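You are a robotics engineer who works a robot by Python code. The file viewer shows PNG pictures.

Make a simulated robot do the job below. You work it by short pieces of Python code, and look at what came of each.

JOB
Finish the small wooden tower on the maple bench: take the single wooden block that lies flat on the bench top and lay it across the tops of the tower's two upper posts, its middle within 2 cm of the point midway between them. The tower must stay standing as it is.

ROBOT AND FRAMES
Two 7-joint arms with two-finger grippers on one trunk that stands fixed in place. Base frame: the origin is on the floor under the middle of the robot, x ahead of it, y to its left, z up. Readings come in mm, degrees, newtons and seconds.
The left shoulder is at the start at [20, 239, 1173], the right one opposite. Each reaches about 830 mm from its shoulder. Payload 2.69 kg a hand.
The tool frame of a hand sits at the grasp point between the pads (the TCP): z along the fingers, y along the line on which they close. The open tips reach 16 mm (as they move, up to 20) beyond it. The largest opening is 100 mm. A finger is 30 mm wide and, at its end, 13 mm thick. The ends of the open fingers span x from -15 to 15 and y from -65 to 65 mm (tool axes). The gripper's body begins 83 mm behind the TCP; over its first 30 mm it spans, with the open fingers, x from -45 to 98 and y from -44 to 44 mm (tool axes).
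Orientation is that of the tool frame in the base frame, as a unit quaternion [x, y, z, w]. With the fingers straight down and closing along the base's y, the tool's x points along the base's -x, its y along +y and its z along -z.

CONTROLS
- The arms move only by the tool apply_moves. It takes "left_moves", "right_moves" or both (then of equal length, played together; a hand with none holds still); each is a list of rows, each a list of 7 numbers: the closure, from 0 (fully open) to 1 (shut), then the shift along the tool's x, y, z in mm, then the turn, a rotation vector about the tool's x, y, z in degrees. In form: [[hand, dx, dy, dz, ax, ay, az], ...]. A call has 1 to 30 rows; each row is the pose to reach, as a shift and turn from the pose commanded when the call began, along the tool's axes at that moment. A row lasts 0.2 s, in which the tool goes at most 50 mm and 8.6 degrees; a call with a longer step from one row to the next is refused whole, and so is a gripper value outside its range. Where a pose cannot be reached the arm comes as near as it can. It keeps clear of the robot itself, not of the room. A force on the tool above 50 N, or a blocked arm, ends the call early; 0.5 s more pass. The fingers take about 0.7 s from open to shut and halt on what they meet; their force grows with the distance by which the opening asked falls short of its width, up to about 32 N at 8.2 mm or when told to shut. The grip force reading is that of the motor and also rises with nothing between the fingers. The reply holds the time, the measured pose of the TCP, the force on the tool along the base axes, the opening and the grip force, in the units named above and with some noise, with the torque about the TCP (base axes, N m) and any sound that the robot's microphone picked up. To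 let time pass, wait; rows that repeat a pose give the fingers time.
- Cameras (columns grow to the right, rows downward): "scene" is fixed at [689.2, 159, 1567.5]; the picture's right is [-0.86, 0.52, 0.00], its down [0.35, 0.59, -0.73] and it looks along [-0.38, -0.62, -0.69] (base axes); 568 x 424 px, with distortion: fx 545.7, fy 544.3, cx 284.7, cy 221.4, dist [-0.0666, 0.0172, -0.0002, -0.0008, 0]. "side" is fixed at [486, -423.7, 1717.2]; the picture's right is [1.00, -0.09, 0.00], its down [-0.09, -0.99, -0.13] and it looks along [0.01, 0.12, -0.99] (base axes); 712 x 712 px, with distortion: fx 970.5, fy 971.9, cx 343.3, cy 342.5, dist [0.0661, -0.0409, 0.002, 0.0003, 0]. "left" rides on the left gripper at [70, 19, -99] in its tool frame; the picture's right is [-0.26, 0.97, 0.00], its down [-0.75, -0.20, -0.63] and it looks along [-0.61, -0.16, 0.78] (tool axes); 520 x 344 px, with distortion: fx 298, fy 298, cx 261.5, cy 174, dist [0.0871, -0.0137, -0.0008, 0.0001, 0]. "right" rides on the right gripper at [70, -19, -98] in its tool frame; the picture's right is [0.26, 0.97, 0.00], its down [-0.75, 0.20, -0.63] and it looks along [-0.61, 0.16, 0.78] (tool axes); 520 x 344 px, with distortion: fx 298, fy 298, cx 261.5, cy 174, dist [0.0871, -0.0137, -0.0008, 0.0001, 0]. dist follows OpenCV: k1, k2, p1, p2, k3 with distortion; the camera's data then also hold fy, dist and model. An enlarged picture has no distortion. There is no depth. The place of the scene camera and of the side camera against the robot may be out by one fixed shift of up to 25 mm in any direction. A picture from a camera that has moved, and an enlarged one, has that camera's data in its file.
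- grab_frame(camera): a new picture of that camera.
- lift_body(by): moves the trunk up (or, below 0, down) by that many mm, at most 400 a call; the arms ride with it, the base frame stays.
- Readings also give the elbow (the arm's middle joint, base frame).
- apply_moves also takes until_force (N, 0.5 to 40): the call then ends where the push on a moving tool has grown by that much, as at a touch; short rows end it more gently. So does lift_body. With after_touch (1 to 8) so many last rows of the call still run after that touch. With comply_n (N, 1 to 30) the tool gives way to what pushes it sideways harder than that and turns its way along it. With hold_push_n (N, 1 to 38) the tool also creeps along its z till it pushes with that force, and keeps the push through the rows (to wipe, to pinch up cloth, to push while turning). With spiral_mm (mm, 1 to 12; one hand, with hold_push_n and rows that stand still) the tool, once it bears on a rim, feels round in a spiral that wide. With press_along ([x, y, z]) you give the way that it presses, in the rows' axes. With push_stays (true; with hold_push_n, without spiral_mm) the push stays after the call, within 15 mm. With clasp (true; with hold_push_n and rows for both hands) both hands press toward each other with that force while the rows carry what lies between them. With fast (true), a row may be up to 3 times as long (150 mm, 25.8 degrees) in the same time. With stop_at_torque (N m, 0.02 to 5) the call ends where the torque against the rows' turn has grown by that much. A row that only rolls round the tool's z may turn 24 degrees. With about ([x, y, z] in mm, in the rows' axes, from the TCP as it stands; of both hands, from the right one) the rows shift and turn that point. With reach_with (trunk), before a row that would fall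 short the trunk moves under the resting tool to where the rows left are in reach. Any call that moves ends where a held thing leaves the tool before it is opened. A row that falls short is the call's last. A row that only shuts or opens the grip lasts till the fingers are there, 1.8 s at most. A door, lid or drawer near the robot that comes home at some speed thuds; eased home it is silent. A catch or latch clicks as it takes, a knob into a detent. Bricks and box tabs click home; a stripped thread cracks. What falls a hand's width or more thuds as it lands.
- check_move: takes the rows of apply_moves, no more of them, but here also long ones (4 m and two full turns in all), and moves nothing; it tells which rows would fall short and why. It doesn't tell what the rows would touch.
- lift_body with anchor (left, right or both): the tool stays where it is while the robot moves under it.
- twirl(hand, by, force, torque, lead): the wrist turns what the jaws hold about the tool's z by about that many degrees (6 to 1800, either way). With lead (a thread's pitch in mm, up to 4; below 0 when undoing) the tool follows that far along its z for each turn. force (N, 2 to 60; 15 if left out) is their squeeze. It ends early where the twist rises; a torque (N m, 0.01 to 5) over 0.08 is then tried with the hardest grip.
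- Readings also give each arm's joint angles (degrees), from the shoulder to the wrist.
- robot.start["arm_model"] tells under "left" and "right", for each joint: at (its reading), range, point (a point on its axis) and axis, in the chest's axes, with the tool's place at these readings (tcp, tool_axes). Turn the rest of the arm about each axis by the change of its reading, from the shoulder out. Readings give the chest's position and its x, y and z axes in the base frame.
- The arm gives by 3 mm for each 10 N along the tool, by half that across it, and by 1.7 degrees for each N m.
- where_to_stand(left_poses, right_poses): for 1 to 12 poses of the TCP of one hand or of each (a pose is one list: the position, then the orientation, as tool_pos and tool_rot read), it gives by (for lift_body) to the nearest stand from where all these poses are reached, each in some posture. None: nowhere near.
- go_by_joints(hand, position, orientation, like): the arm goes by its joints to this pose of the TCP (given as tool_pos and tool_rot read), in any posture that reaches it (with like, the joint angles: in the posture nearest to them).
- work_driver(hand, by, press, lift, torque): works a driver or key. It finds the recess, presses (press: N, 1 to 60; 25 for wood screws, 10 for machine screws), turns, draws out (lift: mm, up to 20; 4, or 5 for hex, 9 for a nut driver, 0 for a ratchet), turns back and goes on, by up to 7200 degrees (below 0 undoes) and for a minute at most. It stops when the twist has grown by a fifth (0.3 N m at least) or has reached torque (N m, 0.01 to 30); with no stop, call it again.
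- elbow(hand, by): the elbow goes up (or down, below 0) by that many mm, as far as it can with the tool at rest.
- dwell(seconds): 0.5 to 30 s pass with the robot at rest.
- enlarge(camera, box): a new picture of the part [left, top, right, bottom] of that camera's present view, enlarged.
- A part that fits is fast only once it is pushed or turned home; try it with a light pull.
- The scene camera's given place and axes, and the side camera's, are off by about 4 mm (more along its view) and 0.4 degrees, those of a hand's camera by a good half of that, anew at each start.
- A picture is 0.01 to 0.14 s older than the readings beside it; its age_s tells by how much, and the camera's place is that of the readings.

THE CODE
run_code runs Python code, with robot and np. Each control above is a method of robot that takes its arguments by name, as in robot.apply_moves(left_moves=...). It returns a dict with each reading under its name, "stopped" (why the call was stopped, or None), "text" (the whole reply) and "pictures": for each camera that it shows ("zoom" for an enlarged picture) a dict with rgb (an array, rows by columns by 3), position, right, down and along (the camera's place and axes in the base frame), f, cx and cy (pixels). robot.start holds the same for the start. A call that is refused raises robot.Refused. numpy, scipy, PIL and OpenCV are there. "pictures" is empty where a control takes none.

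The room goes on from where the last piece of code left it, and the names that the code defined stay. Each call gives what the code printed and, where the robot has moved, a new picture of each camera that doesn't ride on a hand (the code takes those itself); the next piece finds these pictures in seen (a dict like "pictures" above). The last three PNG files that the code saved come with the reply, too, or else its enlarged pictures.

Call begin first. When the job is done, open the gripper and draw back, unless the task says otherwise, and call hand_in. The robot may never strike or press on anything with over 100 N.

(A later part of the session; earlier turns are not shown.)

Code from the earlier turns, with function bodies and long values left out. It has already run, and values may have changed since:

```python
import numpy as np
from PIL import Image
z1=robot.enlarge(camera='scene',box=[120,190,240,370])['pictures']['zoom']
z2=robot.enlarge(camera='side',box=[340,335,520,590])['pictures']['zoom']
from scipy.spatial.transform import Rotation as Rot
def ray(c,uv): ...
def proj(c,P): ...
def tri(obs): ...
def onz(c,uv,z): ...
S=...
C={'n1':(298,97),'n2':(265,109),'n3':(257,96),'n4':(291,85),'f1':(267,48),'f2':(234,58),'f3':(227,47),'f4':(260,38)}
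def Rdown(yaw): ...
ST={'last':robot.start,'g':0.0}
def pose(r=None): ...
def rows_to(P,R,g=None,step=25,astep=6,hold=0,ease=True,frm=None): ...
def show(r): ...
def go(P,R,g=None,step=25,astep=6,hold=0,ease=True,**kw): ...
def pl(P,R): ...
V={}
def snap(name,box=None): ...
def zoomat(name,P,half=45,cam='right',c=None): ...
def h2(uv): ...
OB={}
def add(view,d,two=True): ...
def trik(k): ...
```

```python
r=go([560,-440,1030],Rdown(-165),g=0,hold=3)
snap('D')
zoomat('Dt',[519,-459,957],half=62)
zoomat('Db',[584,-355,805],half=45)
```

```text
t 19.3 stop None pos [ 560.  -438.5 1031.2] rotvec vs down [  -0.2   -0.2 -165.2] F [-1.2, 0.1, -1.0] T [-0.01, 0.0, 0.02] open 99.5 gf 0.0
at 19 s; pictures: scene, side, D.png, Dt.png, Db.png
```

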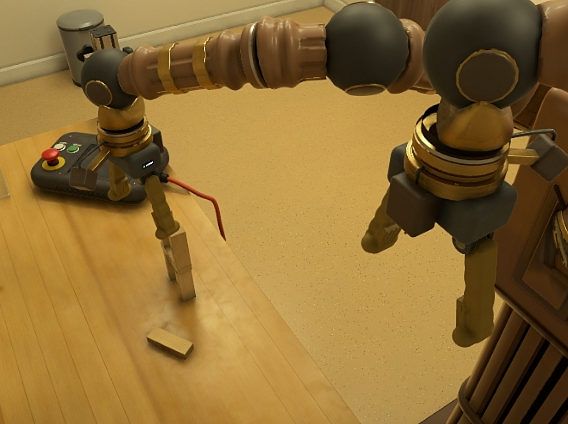

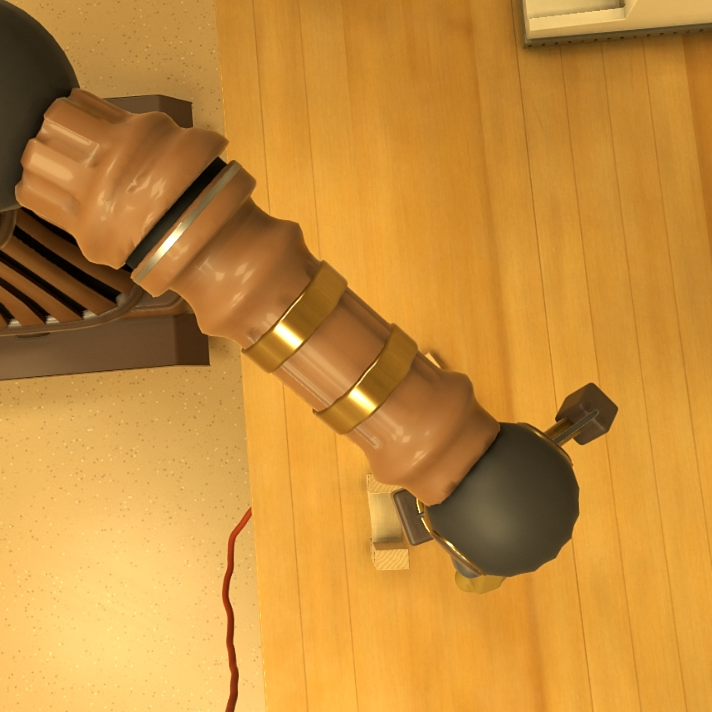

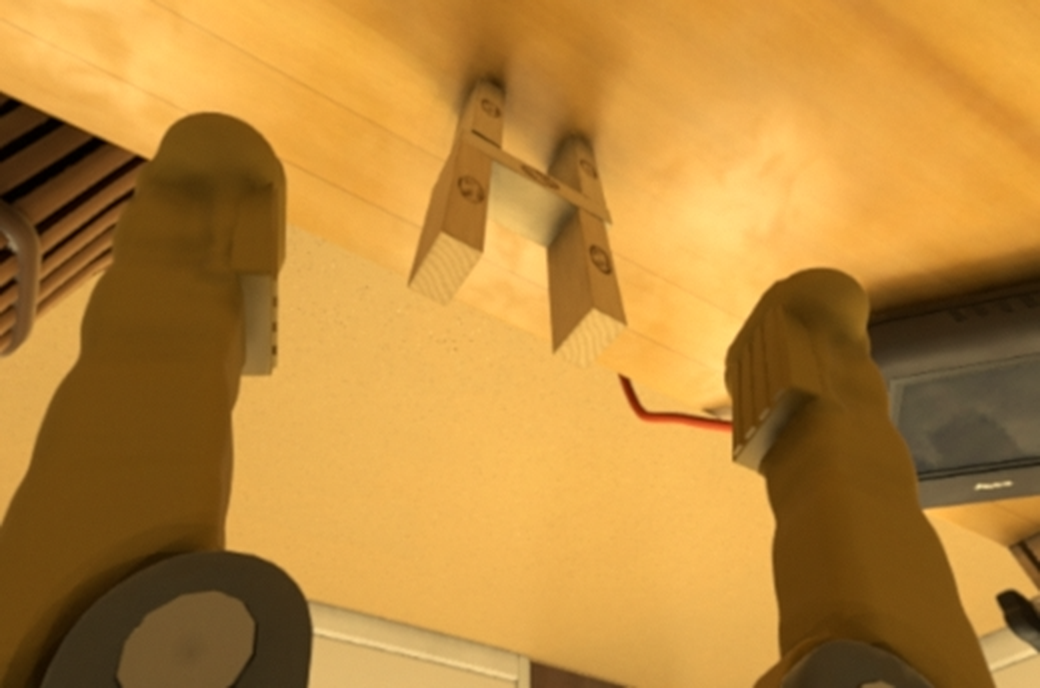

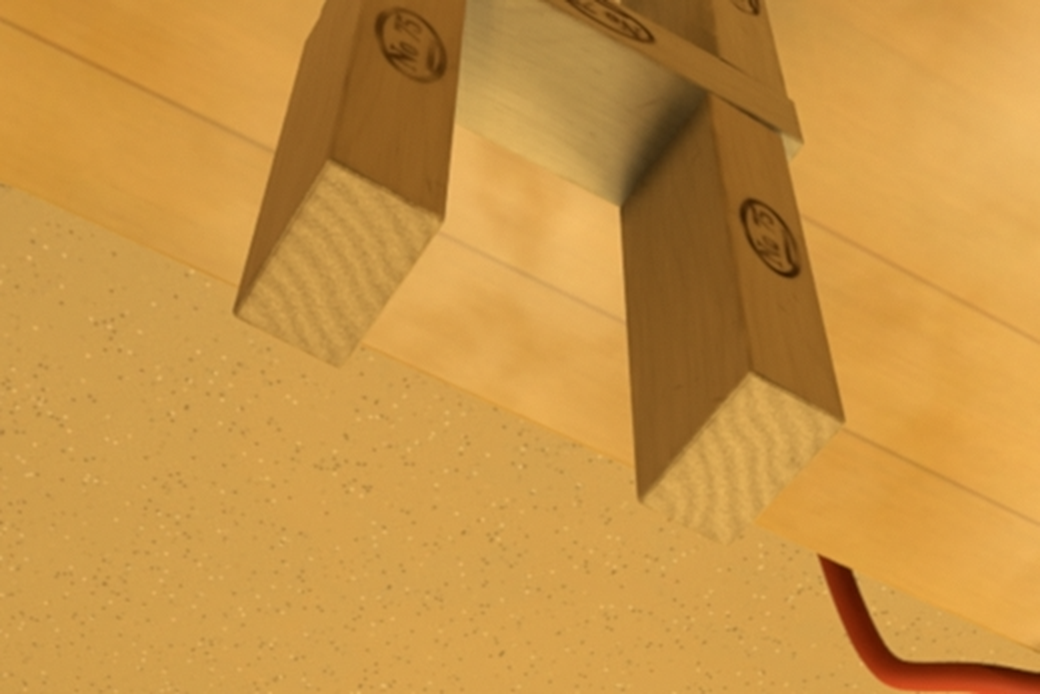

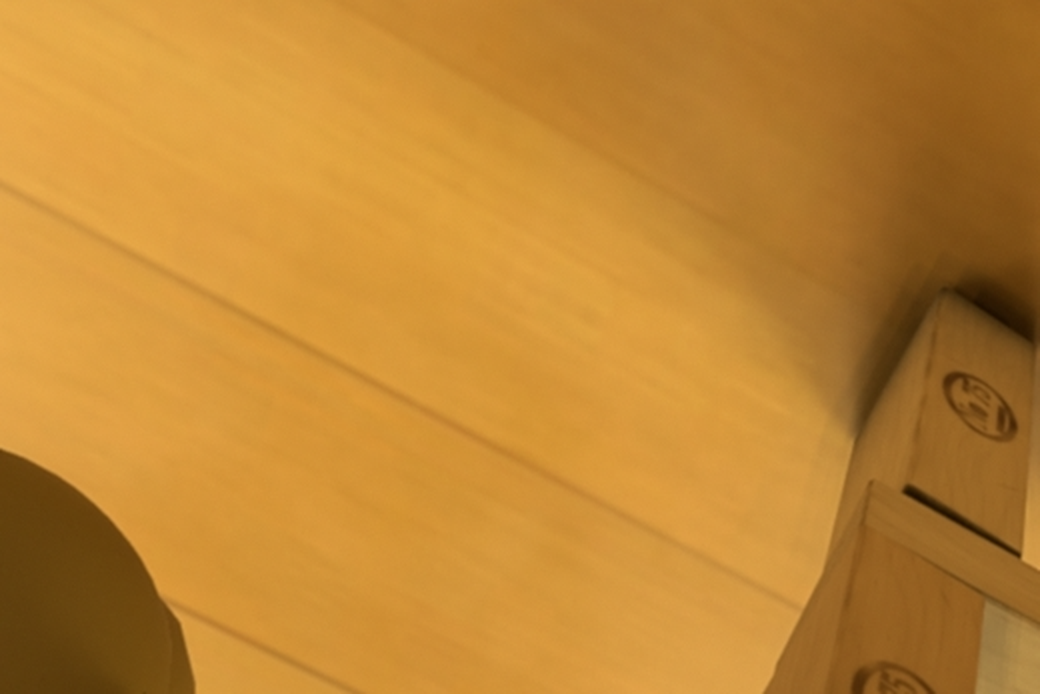

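```python
add('Dt',dict(n2=(330,159),n3=(443,218),n4=(341,367),n1=(234,313),f2=(753,372),f3=(845,421),f4=(727,546),f1=(639,498)))
from scipy.optimize import least_squares
def corr(c,x):
    M=np.stack([c['right'],c['down'],c['along']],1)
    M2=M@Rot.from_rotvec(x[3:6],degrees=True).as_matrix()
    d=dict(c);d['position']=np.array(c['position'])+M@x[:3];d['right'],d['down'],d['along']=M2.T
    return d
SS={'a':(353,49),'b':(493,230),'c':(433,274),'d':(294,95),**S}
CC={'a':(295,383),'b':(206,342),'c':(232,319),'d':(316,357),**C}
# scene: block corner labels by geometry
def bundle():
    keys=[k for k in OB if len(OB[k])>1]
    grp=sorted({v[0] for k in keys for v,_ in OB[k]})
    def unpack(x):
        return x[:6],x[6:12],x[12:18],x[18:18+6*len(grp)].reshape(-1,6),x[18+6*len(grp):].reshape(-1,3)
    def res(x):
        hc,sc,cc,G,P=unpack(x);r=[]
        for k,p in zip(keys,P):
            for v,uv in OB[k]:
                c=corr(V[v],hc+G[grp.index(v[0])]);r+=list((proj(c,p)[0]-uv)/1.0)
            if k in SS:
                r+=list((proj(corr(z2,sc),p)[0]-SS[k])/1.0);r+=list((proj(corr(z1,cc),p)[0]-CC[k])/1.5)
        r+=list(hc[:3]/2)+list(hc[3:]/0.2)+list(sc[:3]/20)+list(sc[3:]/0.4)+list(cc[:3]/20)+list(cc[3:]/0.4)
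        r+=list((G[:,:3]/0.3).ravel())+list((G[:,3:]/0.05).ravel())
        return np.array(r)
    x0=np.r_[np.zeros(18+6*len(grp)),np.concatenate([trik(k)[0] for k in keys])]
    s=least_squares(res,x0);hc,sc,cc,G,P=unpack(s.x)
    print('rms',np.sqrt(np.mean(s.fun**2)));np.set_printoptions(precision=2);print('hand',hc,'side',sc,'scene',cc)
    PT=dict(zip(keys,P))
    for k in PT: print(k,PT[k],trik(k))
    return hc,sc,cc,PT
hc,sc,cc,PT=bundle()
Tm=np.mean([PT[k] for k in PT if k[0] in 'nf'],0);Bm=np.mean([PT[k] for k in 'abcd'],0)
dn=np.mean([PT[k] for k in PT if k[0]=='f'],0)-np.mean([PT[k] for k in PT if k[0]=='n'],0)
db=PT['b']+PT['c']-PT['a']-PT['d']
print(Tm,np.degrees(np.arctan2(dn[1],dn[0])),np.linalg.norm(dn),Bm,np.degrees(np.arctan2(db[1],db[0])),np.linalg.norm(db)/2)
```

```text
rms 0.5698484357024807
hand [-2.61  2.15  1.45 -0.06  0.07 -0.02] side [ 2.56 -3.53  7.91  0.23 -0.2  -0.04] scene [10.32 17.95  0.52  0.16 -0.09  0.02]
n1 [ 506.53 -423.98  962.74] (array([ 506.61, -423.8 ,  958.18]), [1.7, 1.7])
n2 [ 530.79 -425.23  962.98] (array([ 532.23, -424.44,  958.02]), [1.7, 1.2, 2.4])
n3 [ 530.25 -439.71  962.89] (array([ 531.81, -439.14,  958.05]), [1.7, 1.1, 2.3])
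n4 [ 505.68 -438.43  962.92] (array([ 506.63, -437.96,  958.03]), [1.6, 1.0, 2.2])
f1 [ 505.75 -480.87  962.47] (array([ 506.66, -481.6 ,  957.41]), [1.6, 0.9, 2.1])
f2 [ 530.19 -481.9   963.2 ] (array([ 531.74, -482.38,  958.34]), [1.7, 1.1, 2.4])
f3 [ 529.58 -496.45  963.09] (array([ 531.25, -497.17,  958.34]), [1.5, 1.0, 2.1])
f4 [ 504.98 -495.25  962.89] (array([ 505.93, -496.03,  958.08]), [1.5, 1.0, 2.1])
d [ 553.54 -332.07  812.42] (array([ 553.16, -329.38,  807.74]), [0.5, 0.5])
a [ 574.69 -318.94  812.02] (array([ 574.84, -316.17,  806.85]), [0.4, 0.4])
b [ 614.29 -382.43  812.68] (array([ 614.54, -380.46,  808.1 ]), [0.7, 0.7])
c [ 593.32 -395.25  813.04] (array([ 593.47, -393.6 ,  808.38]), [0.4, 0.4])
[ 517.97 -460.23  962.9 ] -90.69219864068107 56.78346221485805 [ 583.96 -357.17  812.54] -57.92507783910138 74.74281639417124
at 19 s; pictures: none, as the robot has not moved
```

```python
np.set_printoptions(precision=1)
r=go([584,-357,1030],Rdown(-58),g=0.5,hold=1)
print(robot.check_move(right_moves=rows_to([584,-357,812],Rdown(-58)))['text'])
r=go([584,-357,900],Rdown(-58),g=0.5,step=15,hold=3)
print(r['right_joint angles'],r['right_elbow'],r['chest position'])
snap('E')
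zoomat('Eb',[584,-357,810],half=75)
```

```text
t 25.6 stop None pos [ 583.8 -358.4 1031.1] rotvec vs down [  0.    0.  -57.9] F [-0.4, 0.4, 0.6] T [0.01, -0.04, 0.05] open 50.6 gf 0.1
every row is in reach
t 29.4 stop None pos [ 584.7 -356.4  900.4] rotvec vs down [  0.    0.  -57.9] F [0.0, 0.0, 0.0] T [0.02, 0.04, 0.02] open 50.6 gf 0.1
[110.0, -2.5, -29.7, 62.3, 35.8, -55.2, 27.3] [330.7, -240.9, 1261.4] [20.9, -0.9, 1174.2]
at 29 s; pictures: scene, side, E.png, Eb.png
```

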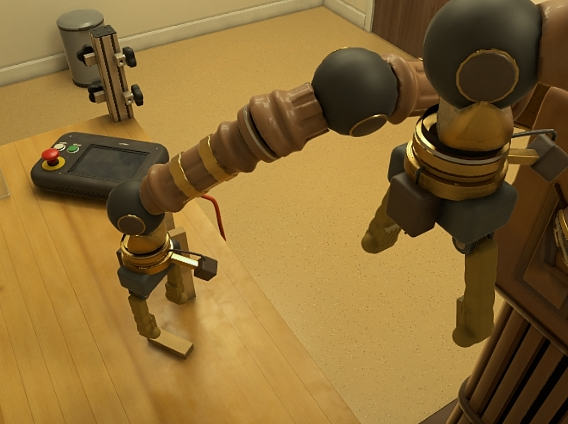

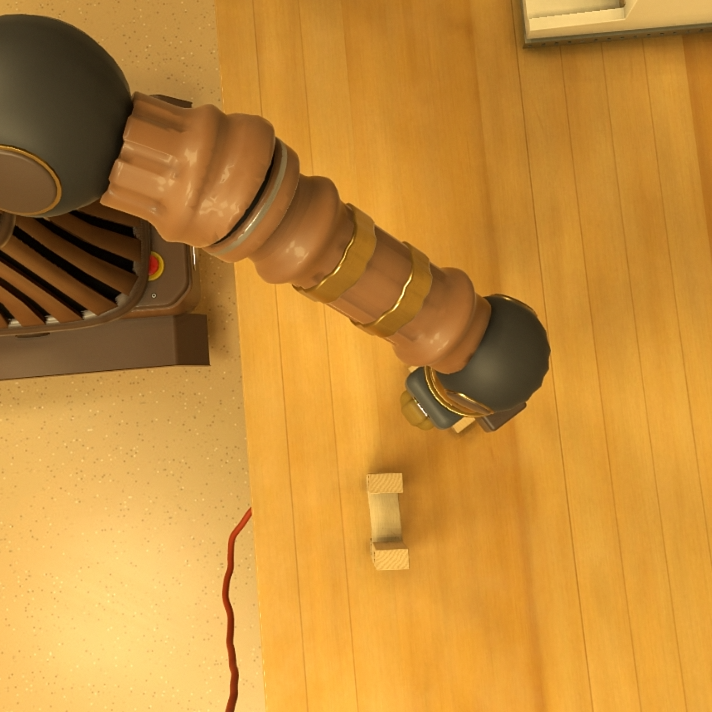

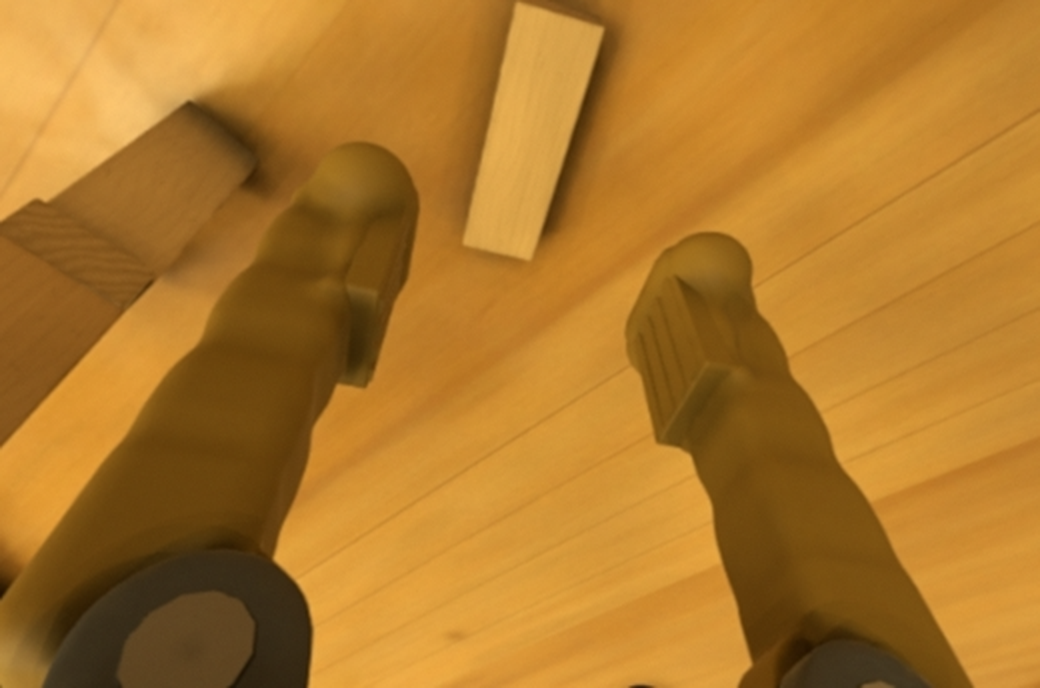

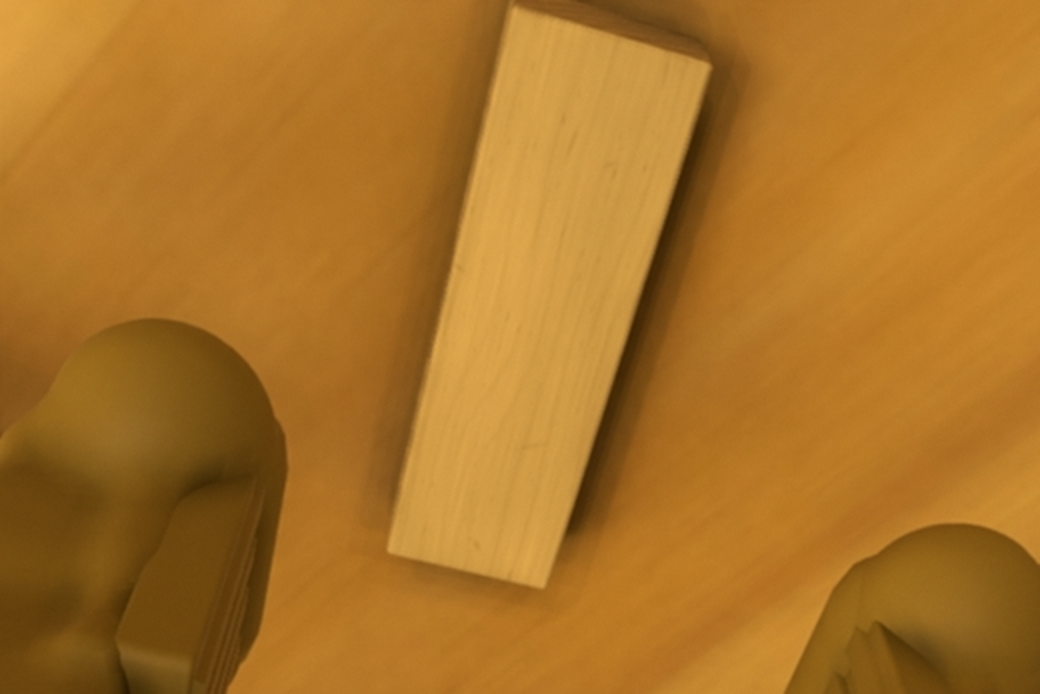

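```python
add('Eb',dict(d=(513,6),a=(711,63),b=(545,588),c=(388,552)))
hc,sc,cc,PT=bundle()
Tm=np.mean([PT[k] for k in PT if k[0] in 'nf'],0);Bm=np.mean([PT[k] for k in 'abcd'],0)
print(Tm,Bm);np.set_printoptions(precision=1)
r=go([Bm[0],Bm[1],832],Rdown(-58),g=0.6,step=12,hold=3)
snap('F')
r=go([Bm[0],Bm[1],810],Rdown(-58),g=0.6,step=1,ease=False,until_force=3)
print(r['text'])
r=robot.dwell(seconds=0.6);ST['last']=r;show(r);print(r['right_mean force'])
snap('G')
```

```text
rms 0.5759267240148492
hand [-2.38  2.55  1.63 -0.13 -0.02 -0.05] side [ 2.32 -3.85 10.37  0.17 -0.17 -0.02] scene [ 9.47 17.56  4.87  0.18 -0.1   0.07]
n1 [ 506.54 -424.1   963.96] (array([ 506.61, -423.8 ,  958.18]), [1.7, 1.7])
n2 [ 530.7  -425.36  964.21] (array([ 532.23, -424.44,  958.02]), [1.7, 1.2, 2.4])
n3 [ 530.16 -439.75  964.13] (array([ 531.81, -439.14,  958.05]), [1.7, 1.1, 2.3])
n4 [ 505.7  -438.48  964.15] (array([ 506.63, -437.96,  958.03]), [1.6, 1.0, 2.2])
f1 [ 505.76 -480.71  963.72] (array([ 506.66, -481.6 ,  957.41]), [1.6, 0.9, 2.1])
f2 [ 530.09 -481.74  964.45] (array([ 531.74, -482.38,  958.34]), [1.7, 1.1, 2.4])
f3 [ 529.48 -496.22  964.34] (array([ 531.25, -497.17,  958.34]), [1.5, 1.0, 2.1])
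f4 [ 504.99 -495.03  964.14] (array([ 505.93, -496.03,  958.08]), [1.5, 1.0, 2.1])
d [ 553.47 -332.84  814.54] (array([ 553.2 , -329.5 ,  807.78]), [0.7, 0.5, 0.3])
a [ 574.4  -319.73  814.19] (array([ 574.85, -316.14,  806.82]), [0.4, 0.4, 0.1])
b [ 613.8  -382.98  815.05] (array([ 614.62, -380.73,  808.73]), [1.2, 0.4, 1.0])
c [ 592.96 -395.74  815.45] (array([ 593.44, -393.88,  809.11]), [0.8, 0.4, 0.9])
[ 517.93 -460.17  964.14] [ 583.66 -357.82  814.81]
t 32.2 stop None pos [ 583.1 -358.1  831.6] rotvec vs down [  0.   -0.1 -58.3] F [0.1, -0.2, -1.7] T [0.02, 0.01, 0.06] open 39.8 gf 0.0
t 35.6 stop stopped in row 14 (right hand): the force on the tool changed by as much as was asked; the commanded pose now lies on the row's line, as far along as the tool got pos [ 585.6 -357.1  819.4] rotvec vs down [  0.   -0.1 -58.3] F [0.0, -0.2, 0.2] T [0.03, 0.01, 0.01] open 39.8 gf 0.0
t: 35.6
left_tool_pos: [429.7, -28.2, 1204.5]
left_tool_rot: [0.0, 1.0, 0.002, -0.001]
left_wrist_force: [0.2, 0.1, 0.6]
left_wrist_torque: [0.02, 0.02, 0.0]
left_opening: 100.0
left_finger_force: 0.1
left_joint angles: [152.4, -8.4, 42.2, 74.9, -13.4, -78.7, 44.0]
left_elbow: [183.3, 171.4, 1443.7]
right_tool_pos: [585.6, -357.1, 819.4]
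right_tool_rot: [0.487, 0.873, 0.0, 0.001]
right_wrist_force: [0.0, -0.2, 0.2]
right_wrist_torque: [0.03, 0.01, 0.01]
right_opening: 39.8
right_finger_force: 0.0
right_joint angles: [99.6, -0.1, -27.4, 55.5, 36.3, -50.1, 28.8]
right_elbow: [340.1, -252.2, 1202.8]
right joints allow a turn about the tool's z of: [150.0, -230.0]
trunk travel left (down, up): [-402.0, 288.0]
chest position: [20.8, -0.8, 1174.2]
chest axes: [[0.9999, 0.0, -0.0173], [0.0, 1.0, 0.0], [0.0173, 0.0, 0.9999]]
stopped in row 14 (right hand): the force on the tool changed by as much as was asked; the commanded pose now lies on the row's line, as far along as the tool got
t 36.2 stop None pos [ 585.7 -357.   819.5] rotvec vs down [  0.   -0.1 -58.3] F [0.1, 0.0, 0.1] T [0.01, -0.01, 0.01] open 39.8 gf 0.1
[0.14, 0.25, 0.1]
at 36 s; pictures: scene, side, F.png, G.png
```

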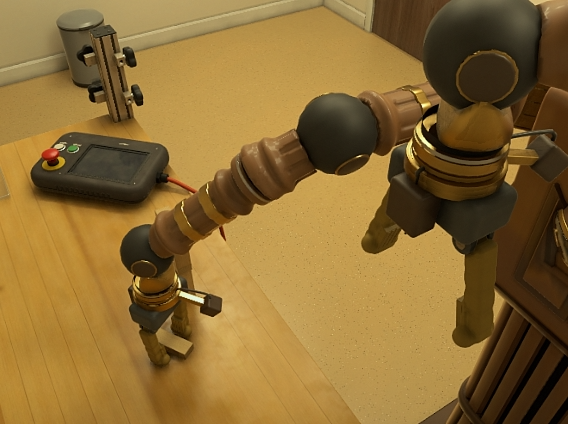

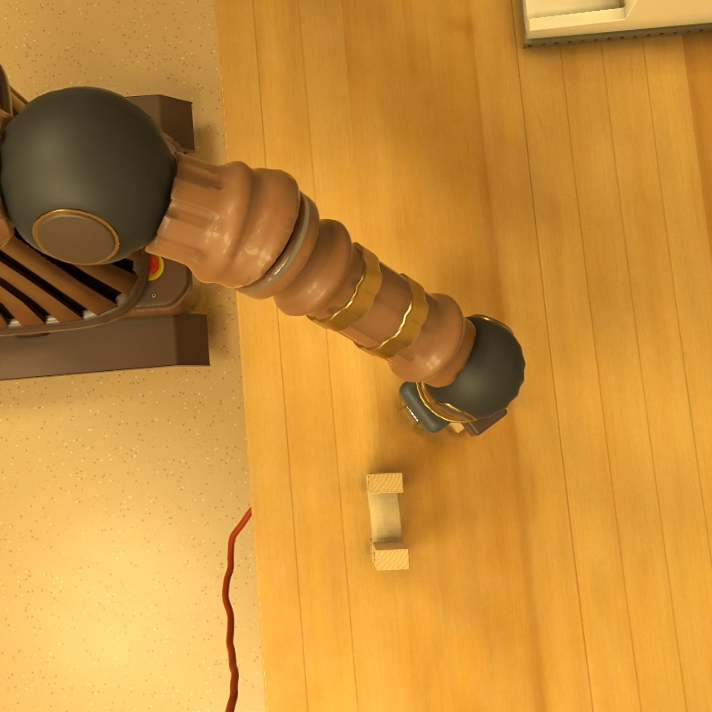

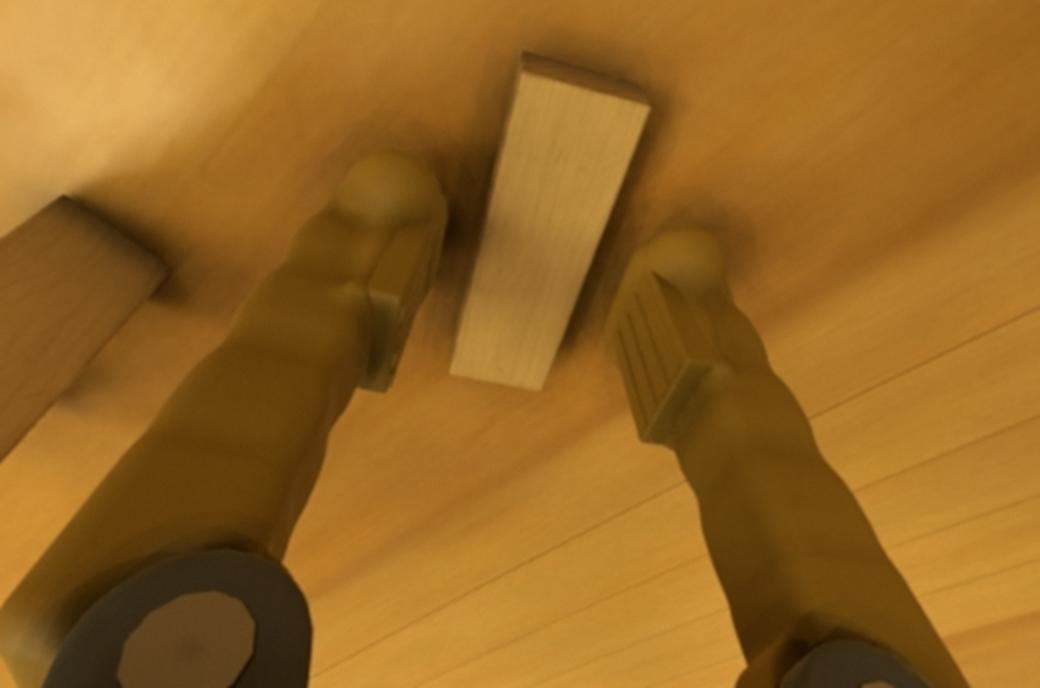

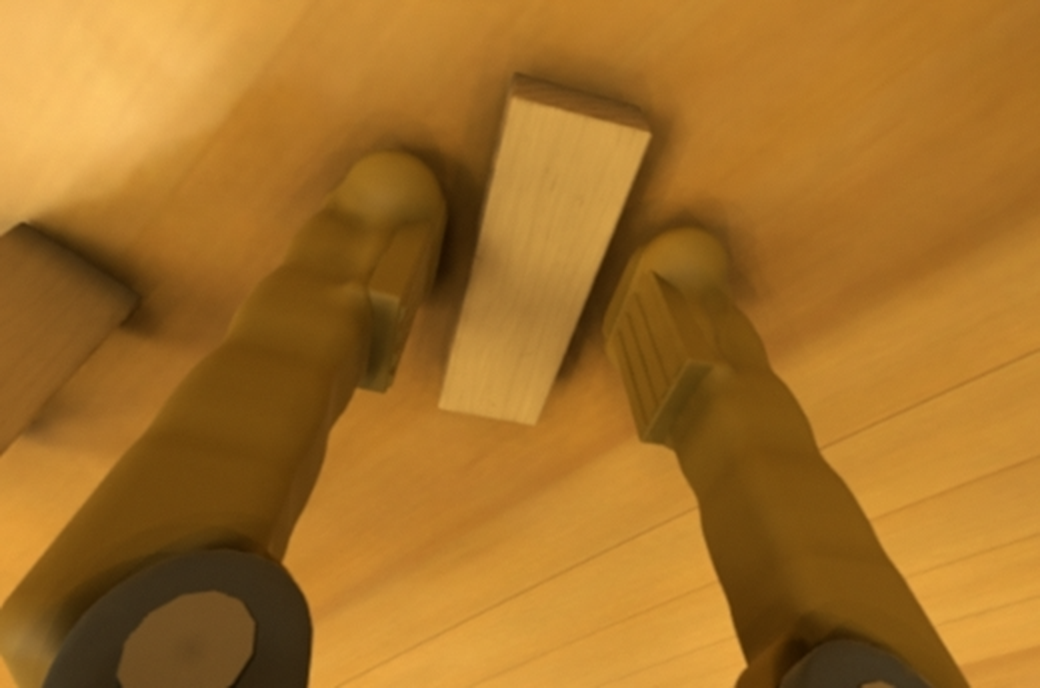

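```python
r=go([584.2,-357.7,821.0],Rdown(-58),g=0.6,step=1,ease=False,hold=2)
rows=[[g,0,0,0,0,0,0] for g in (0.64,0.68,0.72,0.76,0.80,0.80,0.80,0.80)]
r=robot.apply_moves(right_moves=rows);ST['last']=r;ST['g']=0.80;show(r);print(r['right_mean force'])
Pgrip,Rgrip=pose()
snap('H')
zoomat('Hb',[584,-357,812],half=100)
```

```text
t 37.3 stop None pos [ 583.5 -357.2  821.7] rotvec vs down [ -0.2   0.  -57.6] F [1.4, 0.0, 0.9] T [-0.03, 0.01, 0.05] open 39.8 gf 0.0
t 39.9 stop None pos [ 583.8 -357.5  821.6] rotvec vs down [  0.2   0.5 -57.5] F [0.3, -0.4, 0.4] T [-0.01, -0.01, -0.03] open 24.8 gf 13.5
[-0.14, 0.04, 0.17]
at 40 s; pictures: scene, side, H.png, Hb.png
```

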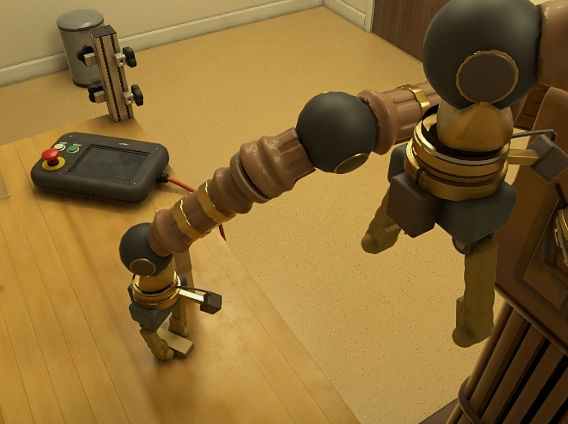

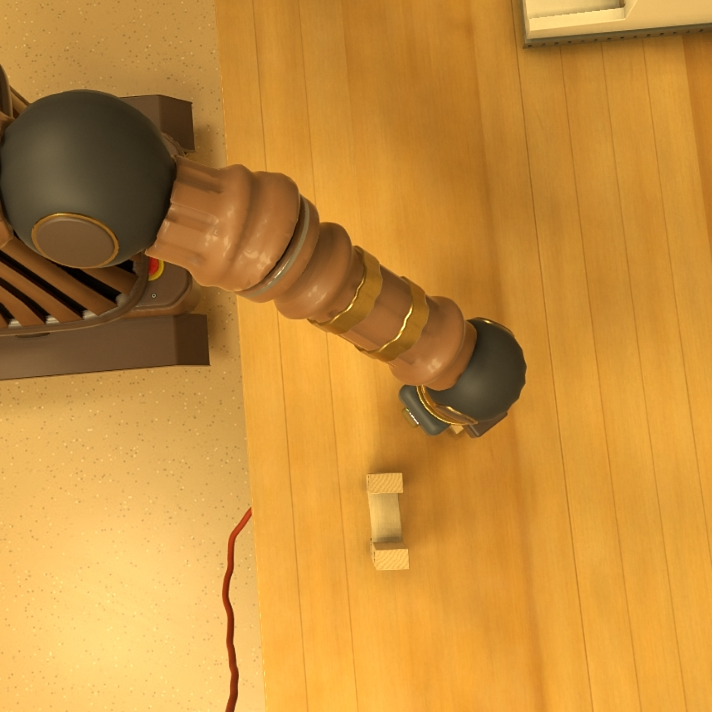

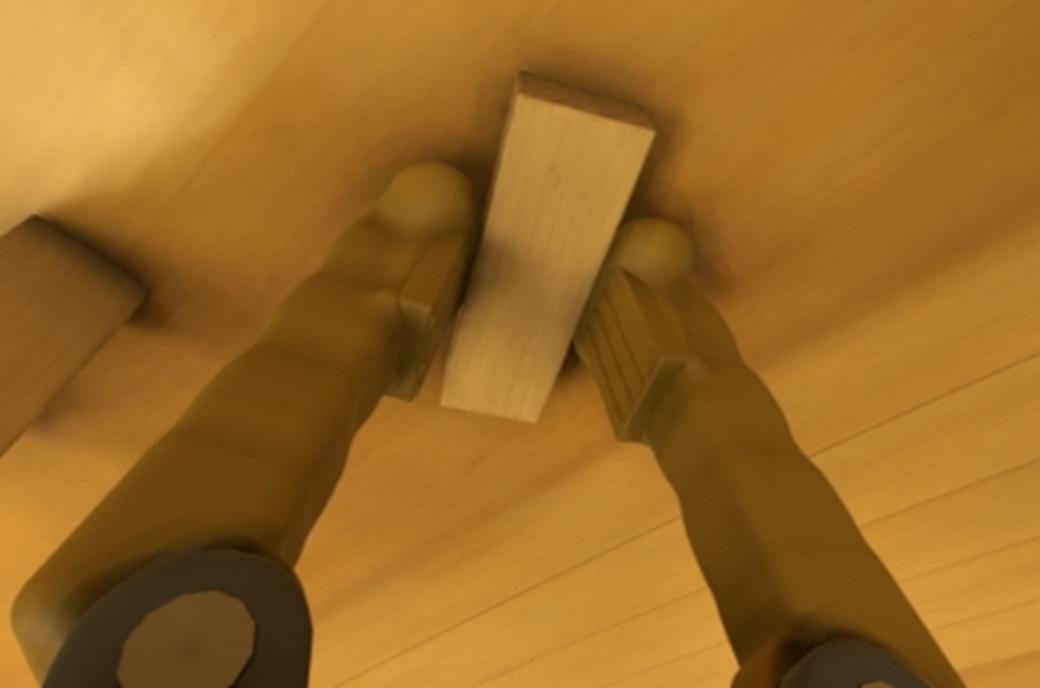

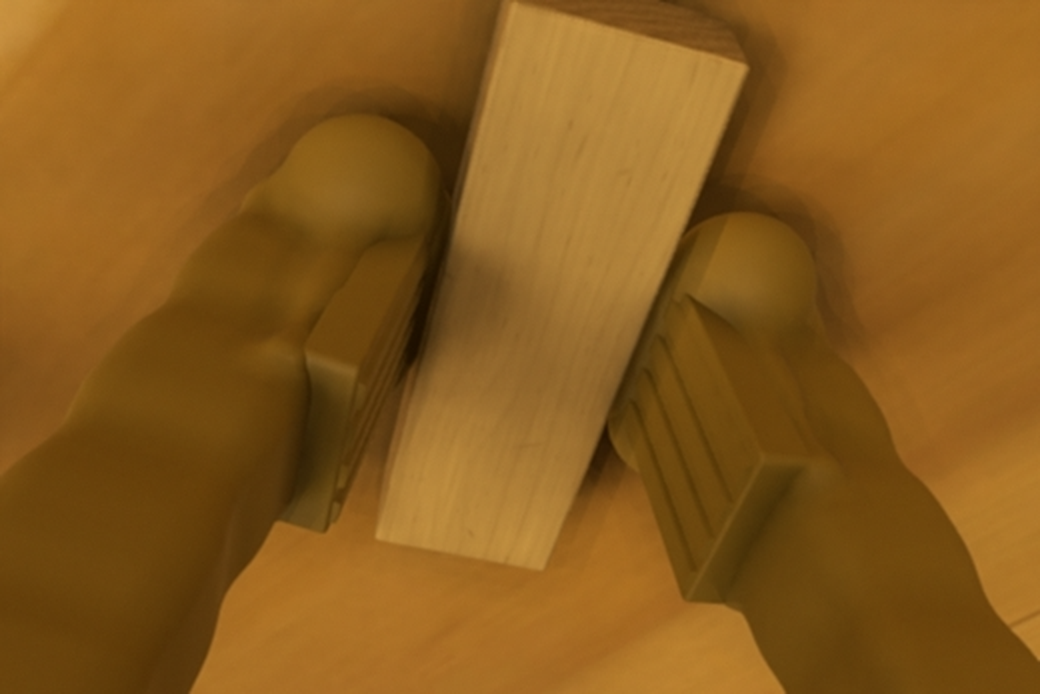

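```python
r=go([584,-357.5,850],Rdown(-58),step=6,hold=2)
snap('I')
d=np.abs(V['I']['rgb'].astype(float)-V['H']['rgb']).mean(2)
if r['right_opening']>23 and r['stopped'] is None:
    r=go([584,-357.5,1030],Rdown(-58),step=15,hold=3)
    snap('J')
    p,R=pose()
    zoomat('Jb',p+[0,0,-10],half=110)
    zoomat('Js',p+[0,0,0],half=40,cam='scene')
```

```text
t 42.0 stop None pos [ 584.  -358.6  848.7] rotvec vs down [ -0.4  -0.5 -58.4] F [-0.3, 0.9, -0.3] T [-0.02, 0.01, -0.02] open 24.8 gf 14.0
t 45.0 stop stopped in row 13 (right hand): the held thing left the tool; the commanded pose is now the measured one pos [ 584.1 -359.   949.8] rotvec vs down [  0.    0.1 -57.9] F [-0.1, -0.7, 0.0] T [-0.02, 0.0, -0.03] open 19.7 gf 0.1
at 45 s; pictures: scene, side, J.png, Jb.png, Js.png
```

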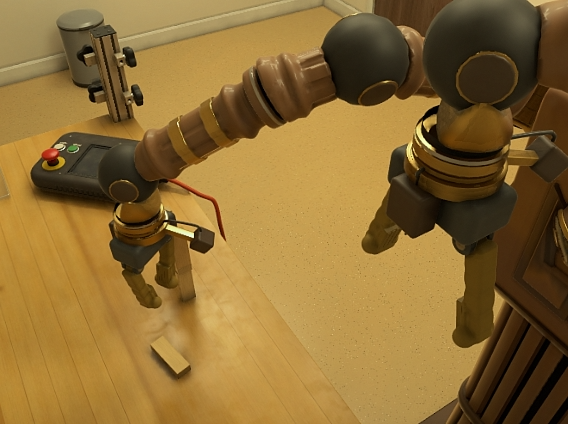

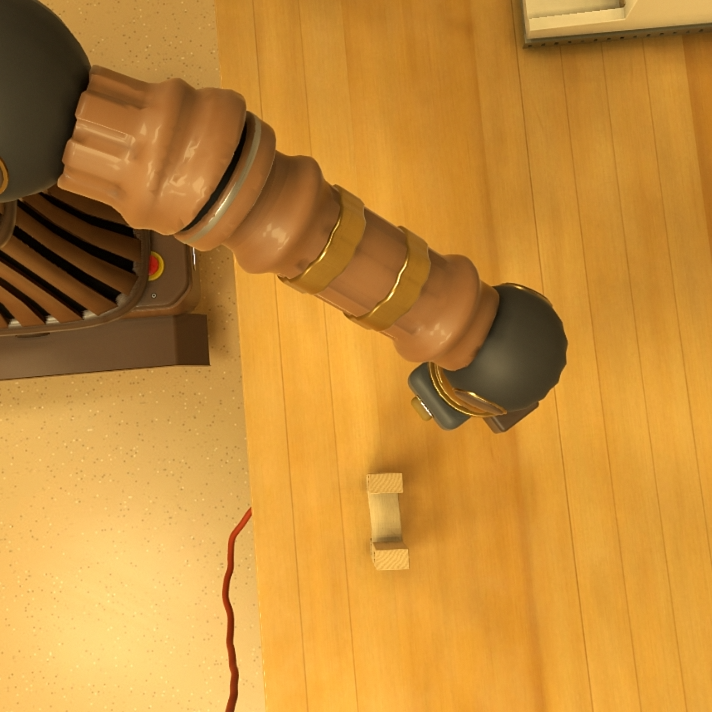

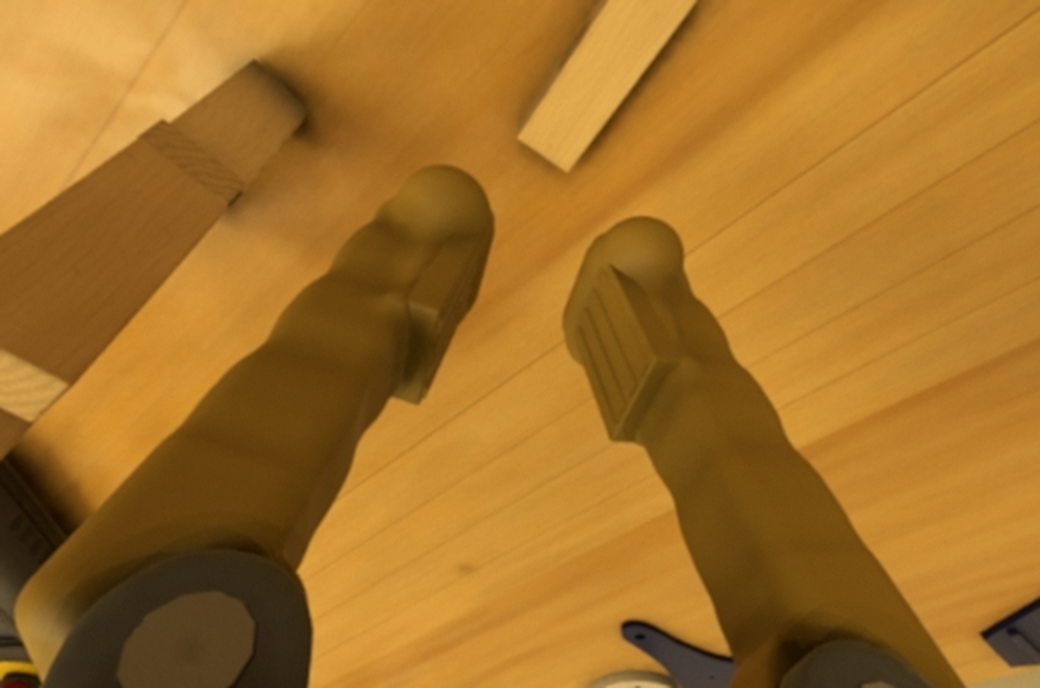

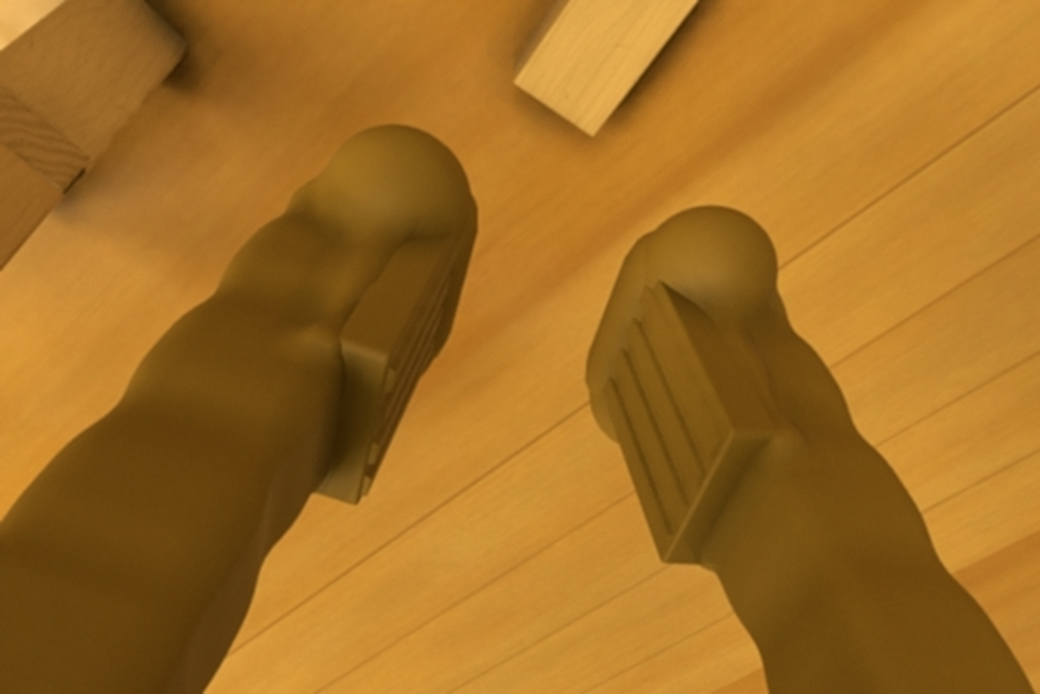

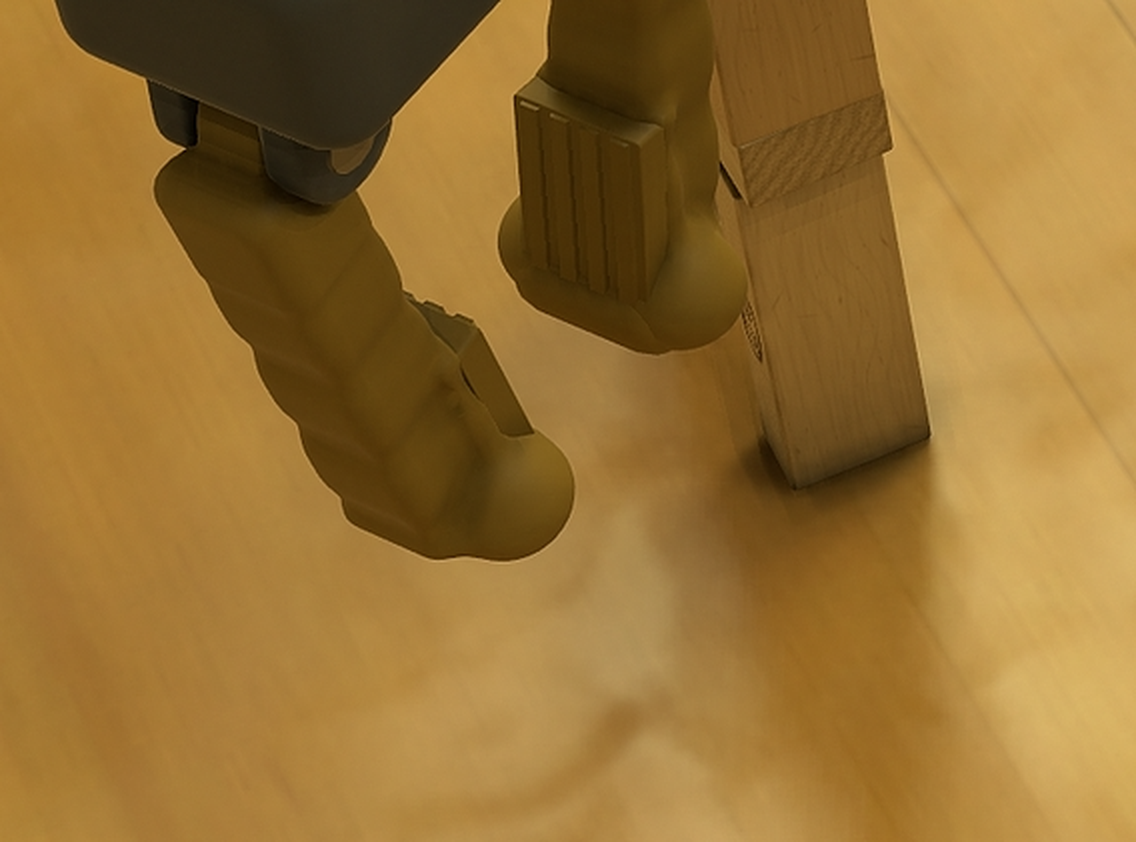

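```python
print(r['text'])
a=V['H']['rgb'];b=V['I']['rgb']
Image.fromarray(np.hstack([a[20:240,160:380],b[20:240,160:380]])).resize((1320,660),Image.LANCZOS).save('cmp.png')
```

```text
t: 45.0
left_tool_pos: [429.4, -28.7, 1203.7]
left_tool_rot: [0.0, 1.0, 0.002, -0.001]
left_wrist_force: [-0.3, 0.4, 0.4]
left_wrist_torque: [0.06, 0.01, -0.01]
left_opening: 100.0
left_finger_force: 0.1
left_joint angles: [152.6, -8.4, 42.3, 75.3, -13.4, -78.4, 44.0]
left_elbow: [184.1, 171.9, 1447.3]
right_tool_pos: [584.1, -359.0, 949.8]
right_tool_rot: [0.484, 0.875, 0.0, -0.001]
right_wrist_force: [-0.1, -0.7, 0.0]
right_wrist_torque: [-0.02, 0.0, -0.03]
right_opening: 19.7
right_finger_force: 0.1
right_joint angles: [116.5, -2.2, -29.0, 64.5, 32.0, -58.7, 28.4]
right_elbow: [320.1, -239.1, 1293.7]
right joints allow a turn about the tool's z of: [150.0, -230.0]
trunk travel left (down, up): [-402.0, 288.0]
chest position: [21.4, -1.1, 1174.2]
chest axes: [[0.9998, 0.0, -0.0178], [0.0, 1.0, 0.0003], [0.0178, -0.0003, 0.9998]]
heard: thud
stopped in row 13 (right hand): the held thing left the tool; the commanded pose is now the measured one
at 45 s; pictures: cmp.png
```

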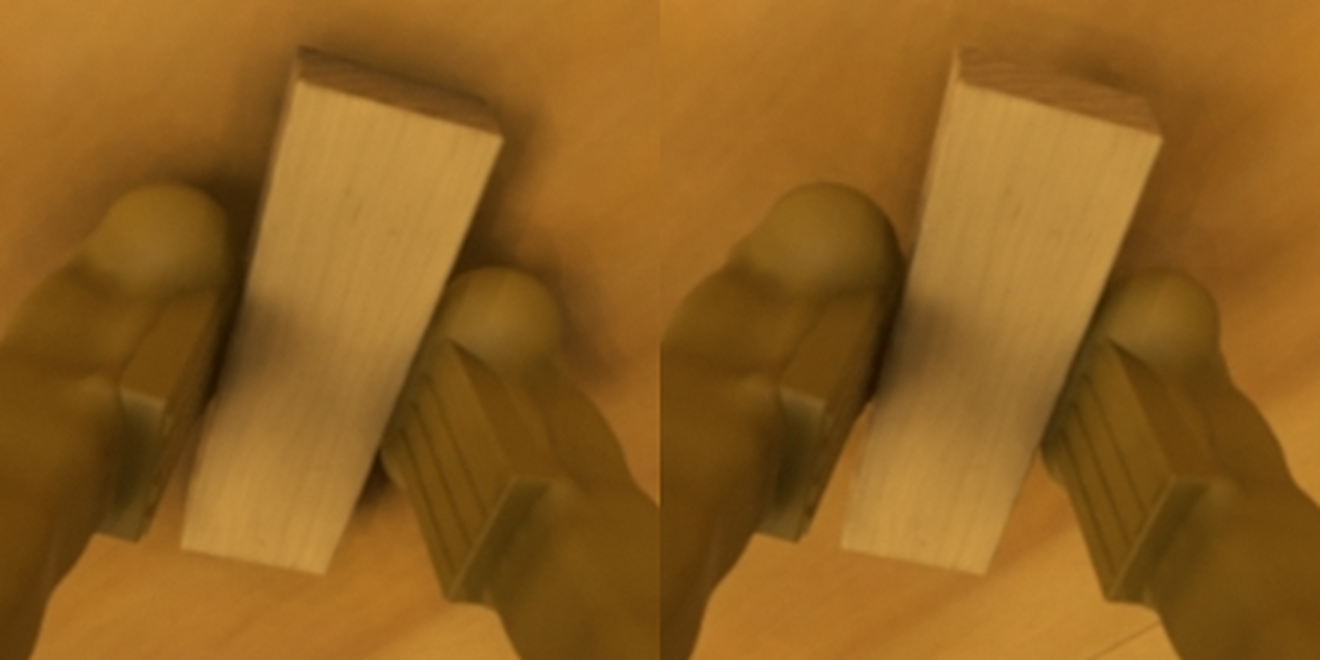

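```python
r=go([575,-290,930],Rdown(-70),g=0.5,step=15,hold=3)
snap('K')
zoomat('Kb',[575,-345,812],half=70)
z2b=robot.enlarge(camera='side',box=[340,335,520,590])['pictures']['zoom']
Image.fromarray(np.hstack([z2['rgb'],z2b['rgb']])).save('cmp.png')
```

```text
t 47.2 stop None pos [ 574.  -290.3  931.3] rotvec vs down [  0.2  -0.1 -70.2] F [0.0, 0.1, -0.5] T [0.0, 0.03, 0.0] open 49.8 gf 0.1
at 47 s; pictures: scene, side, K.png, Kb.png, cmp.png
```

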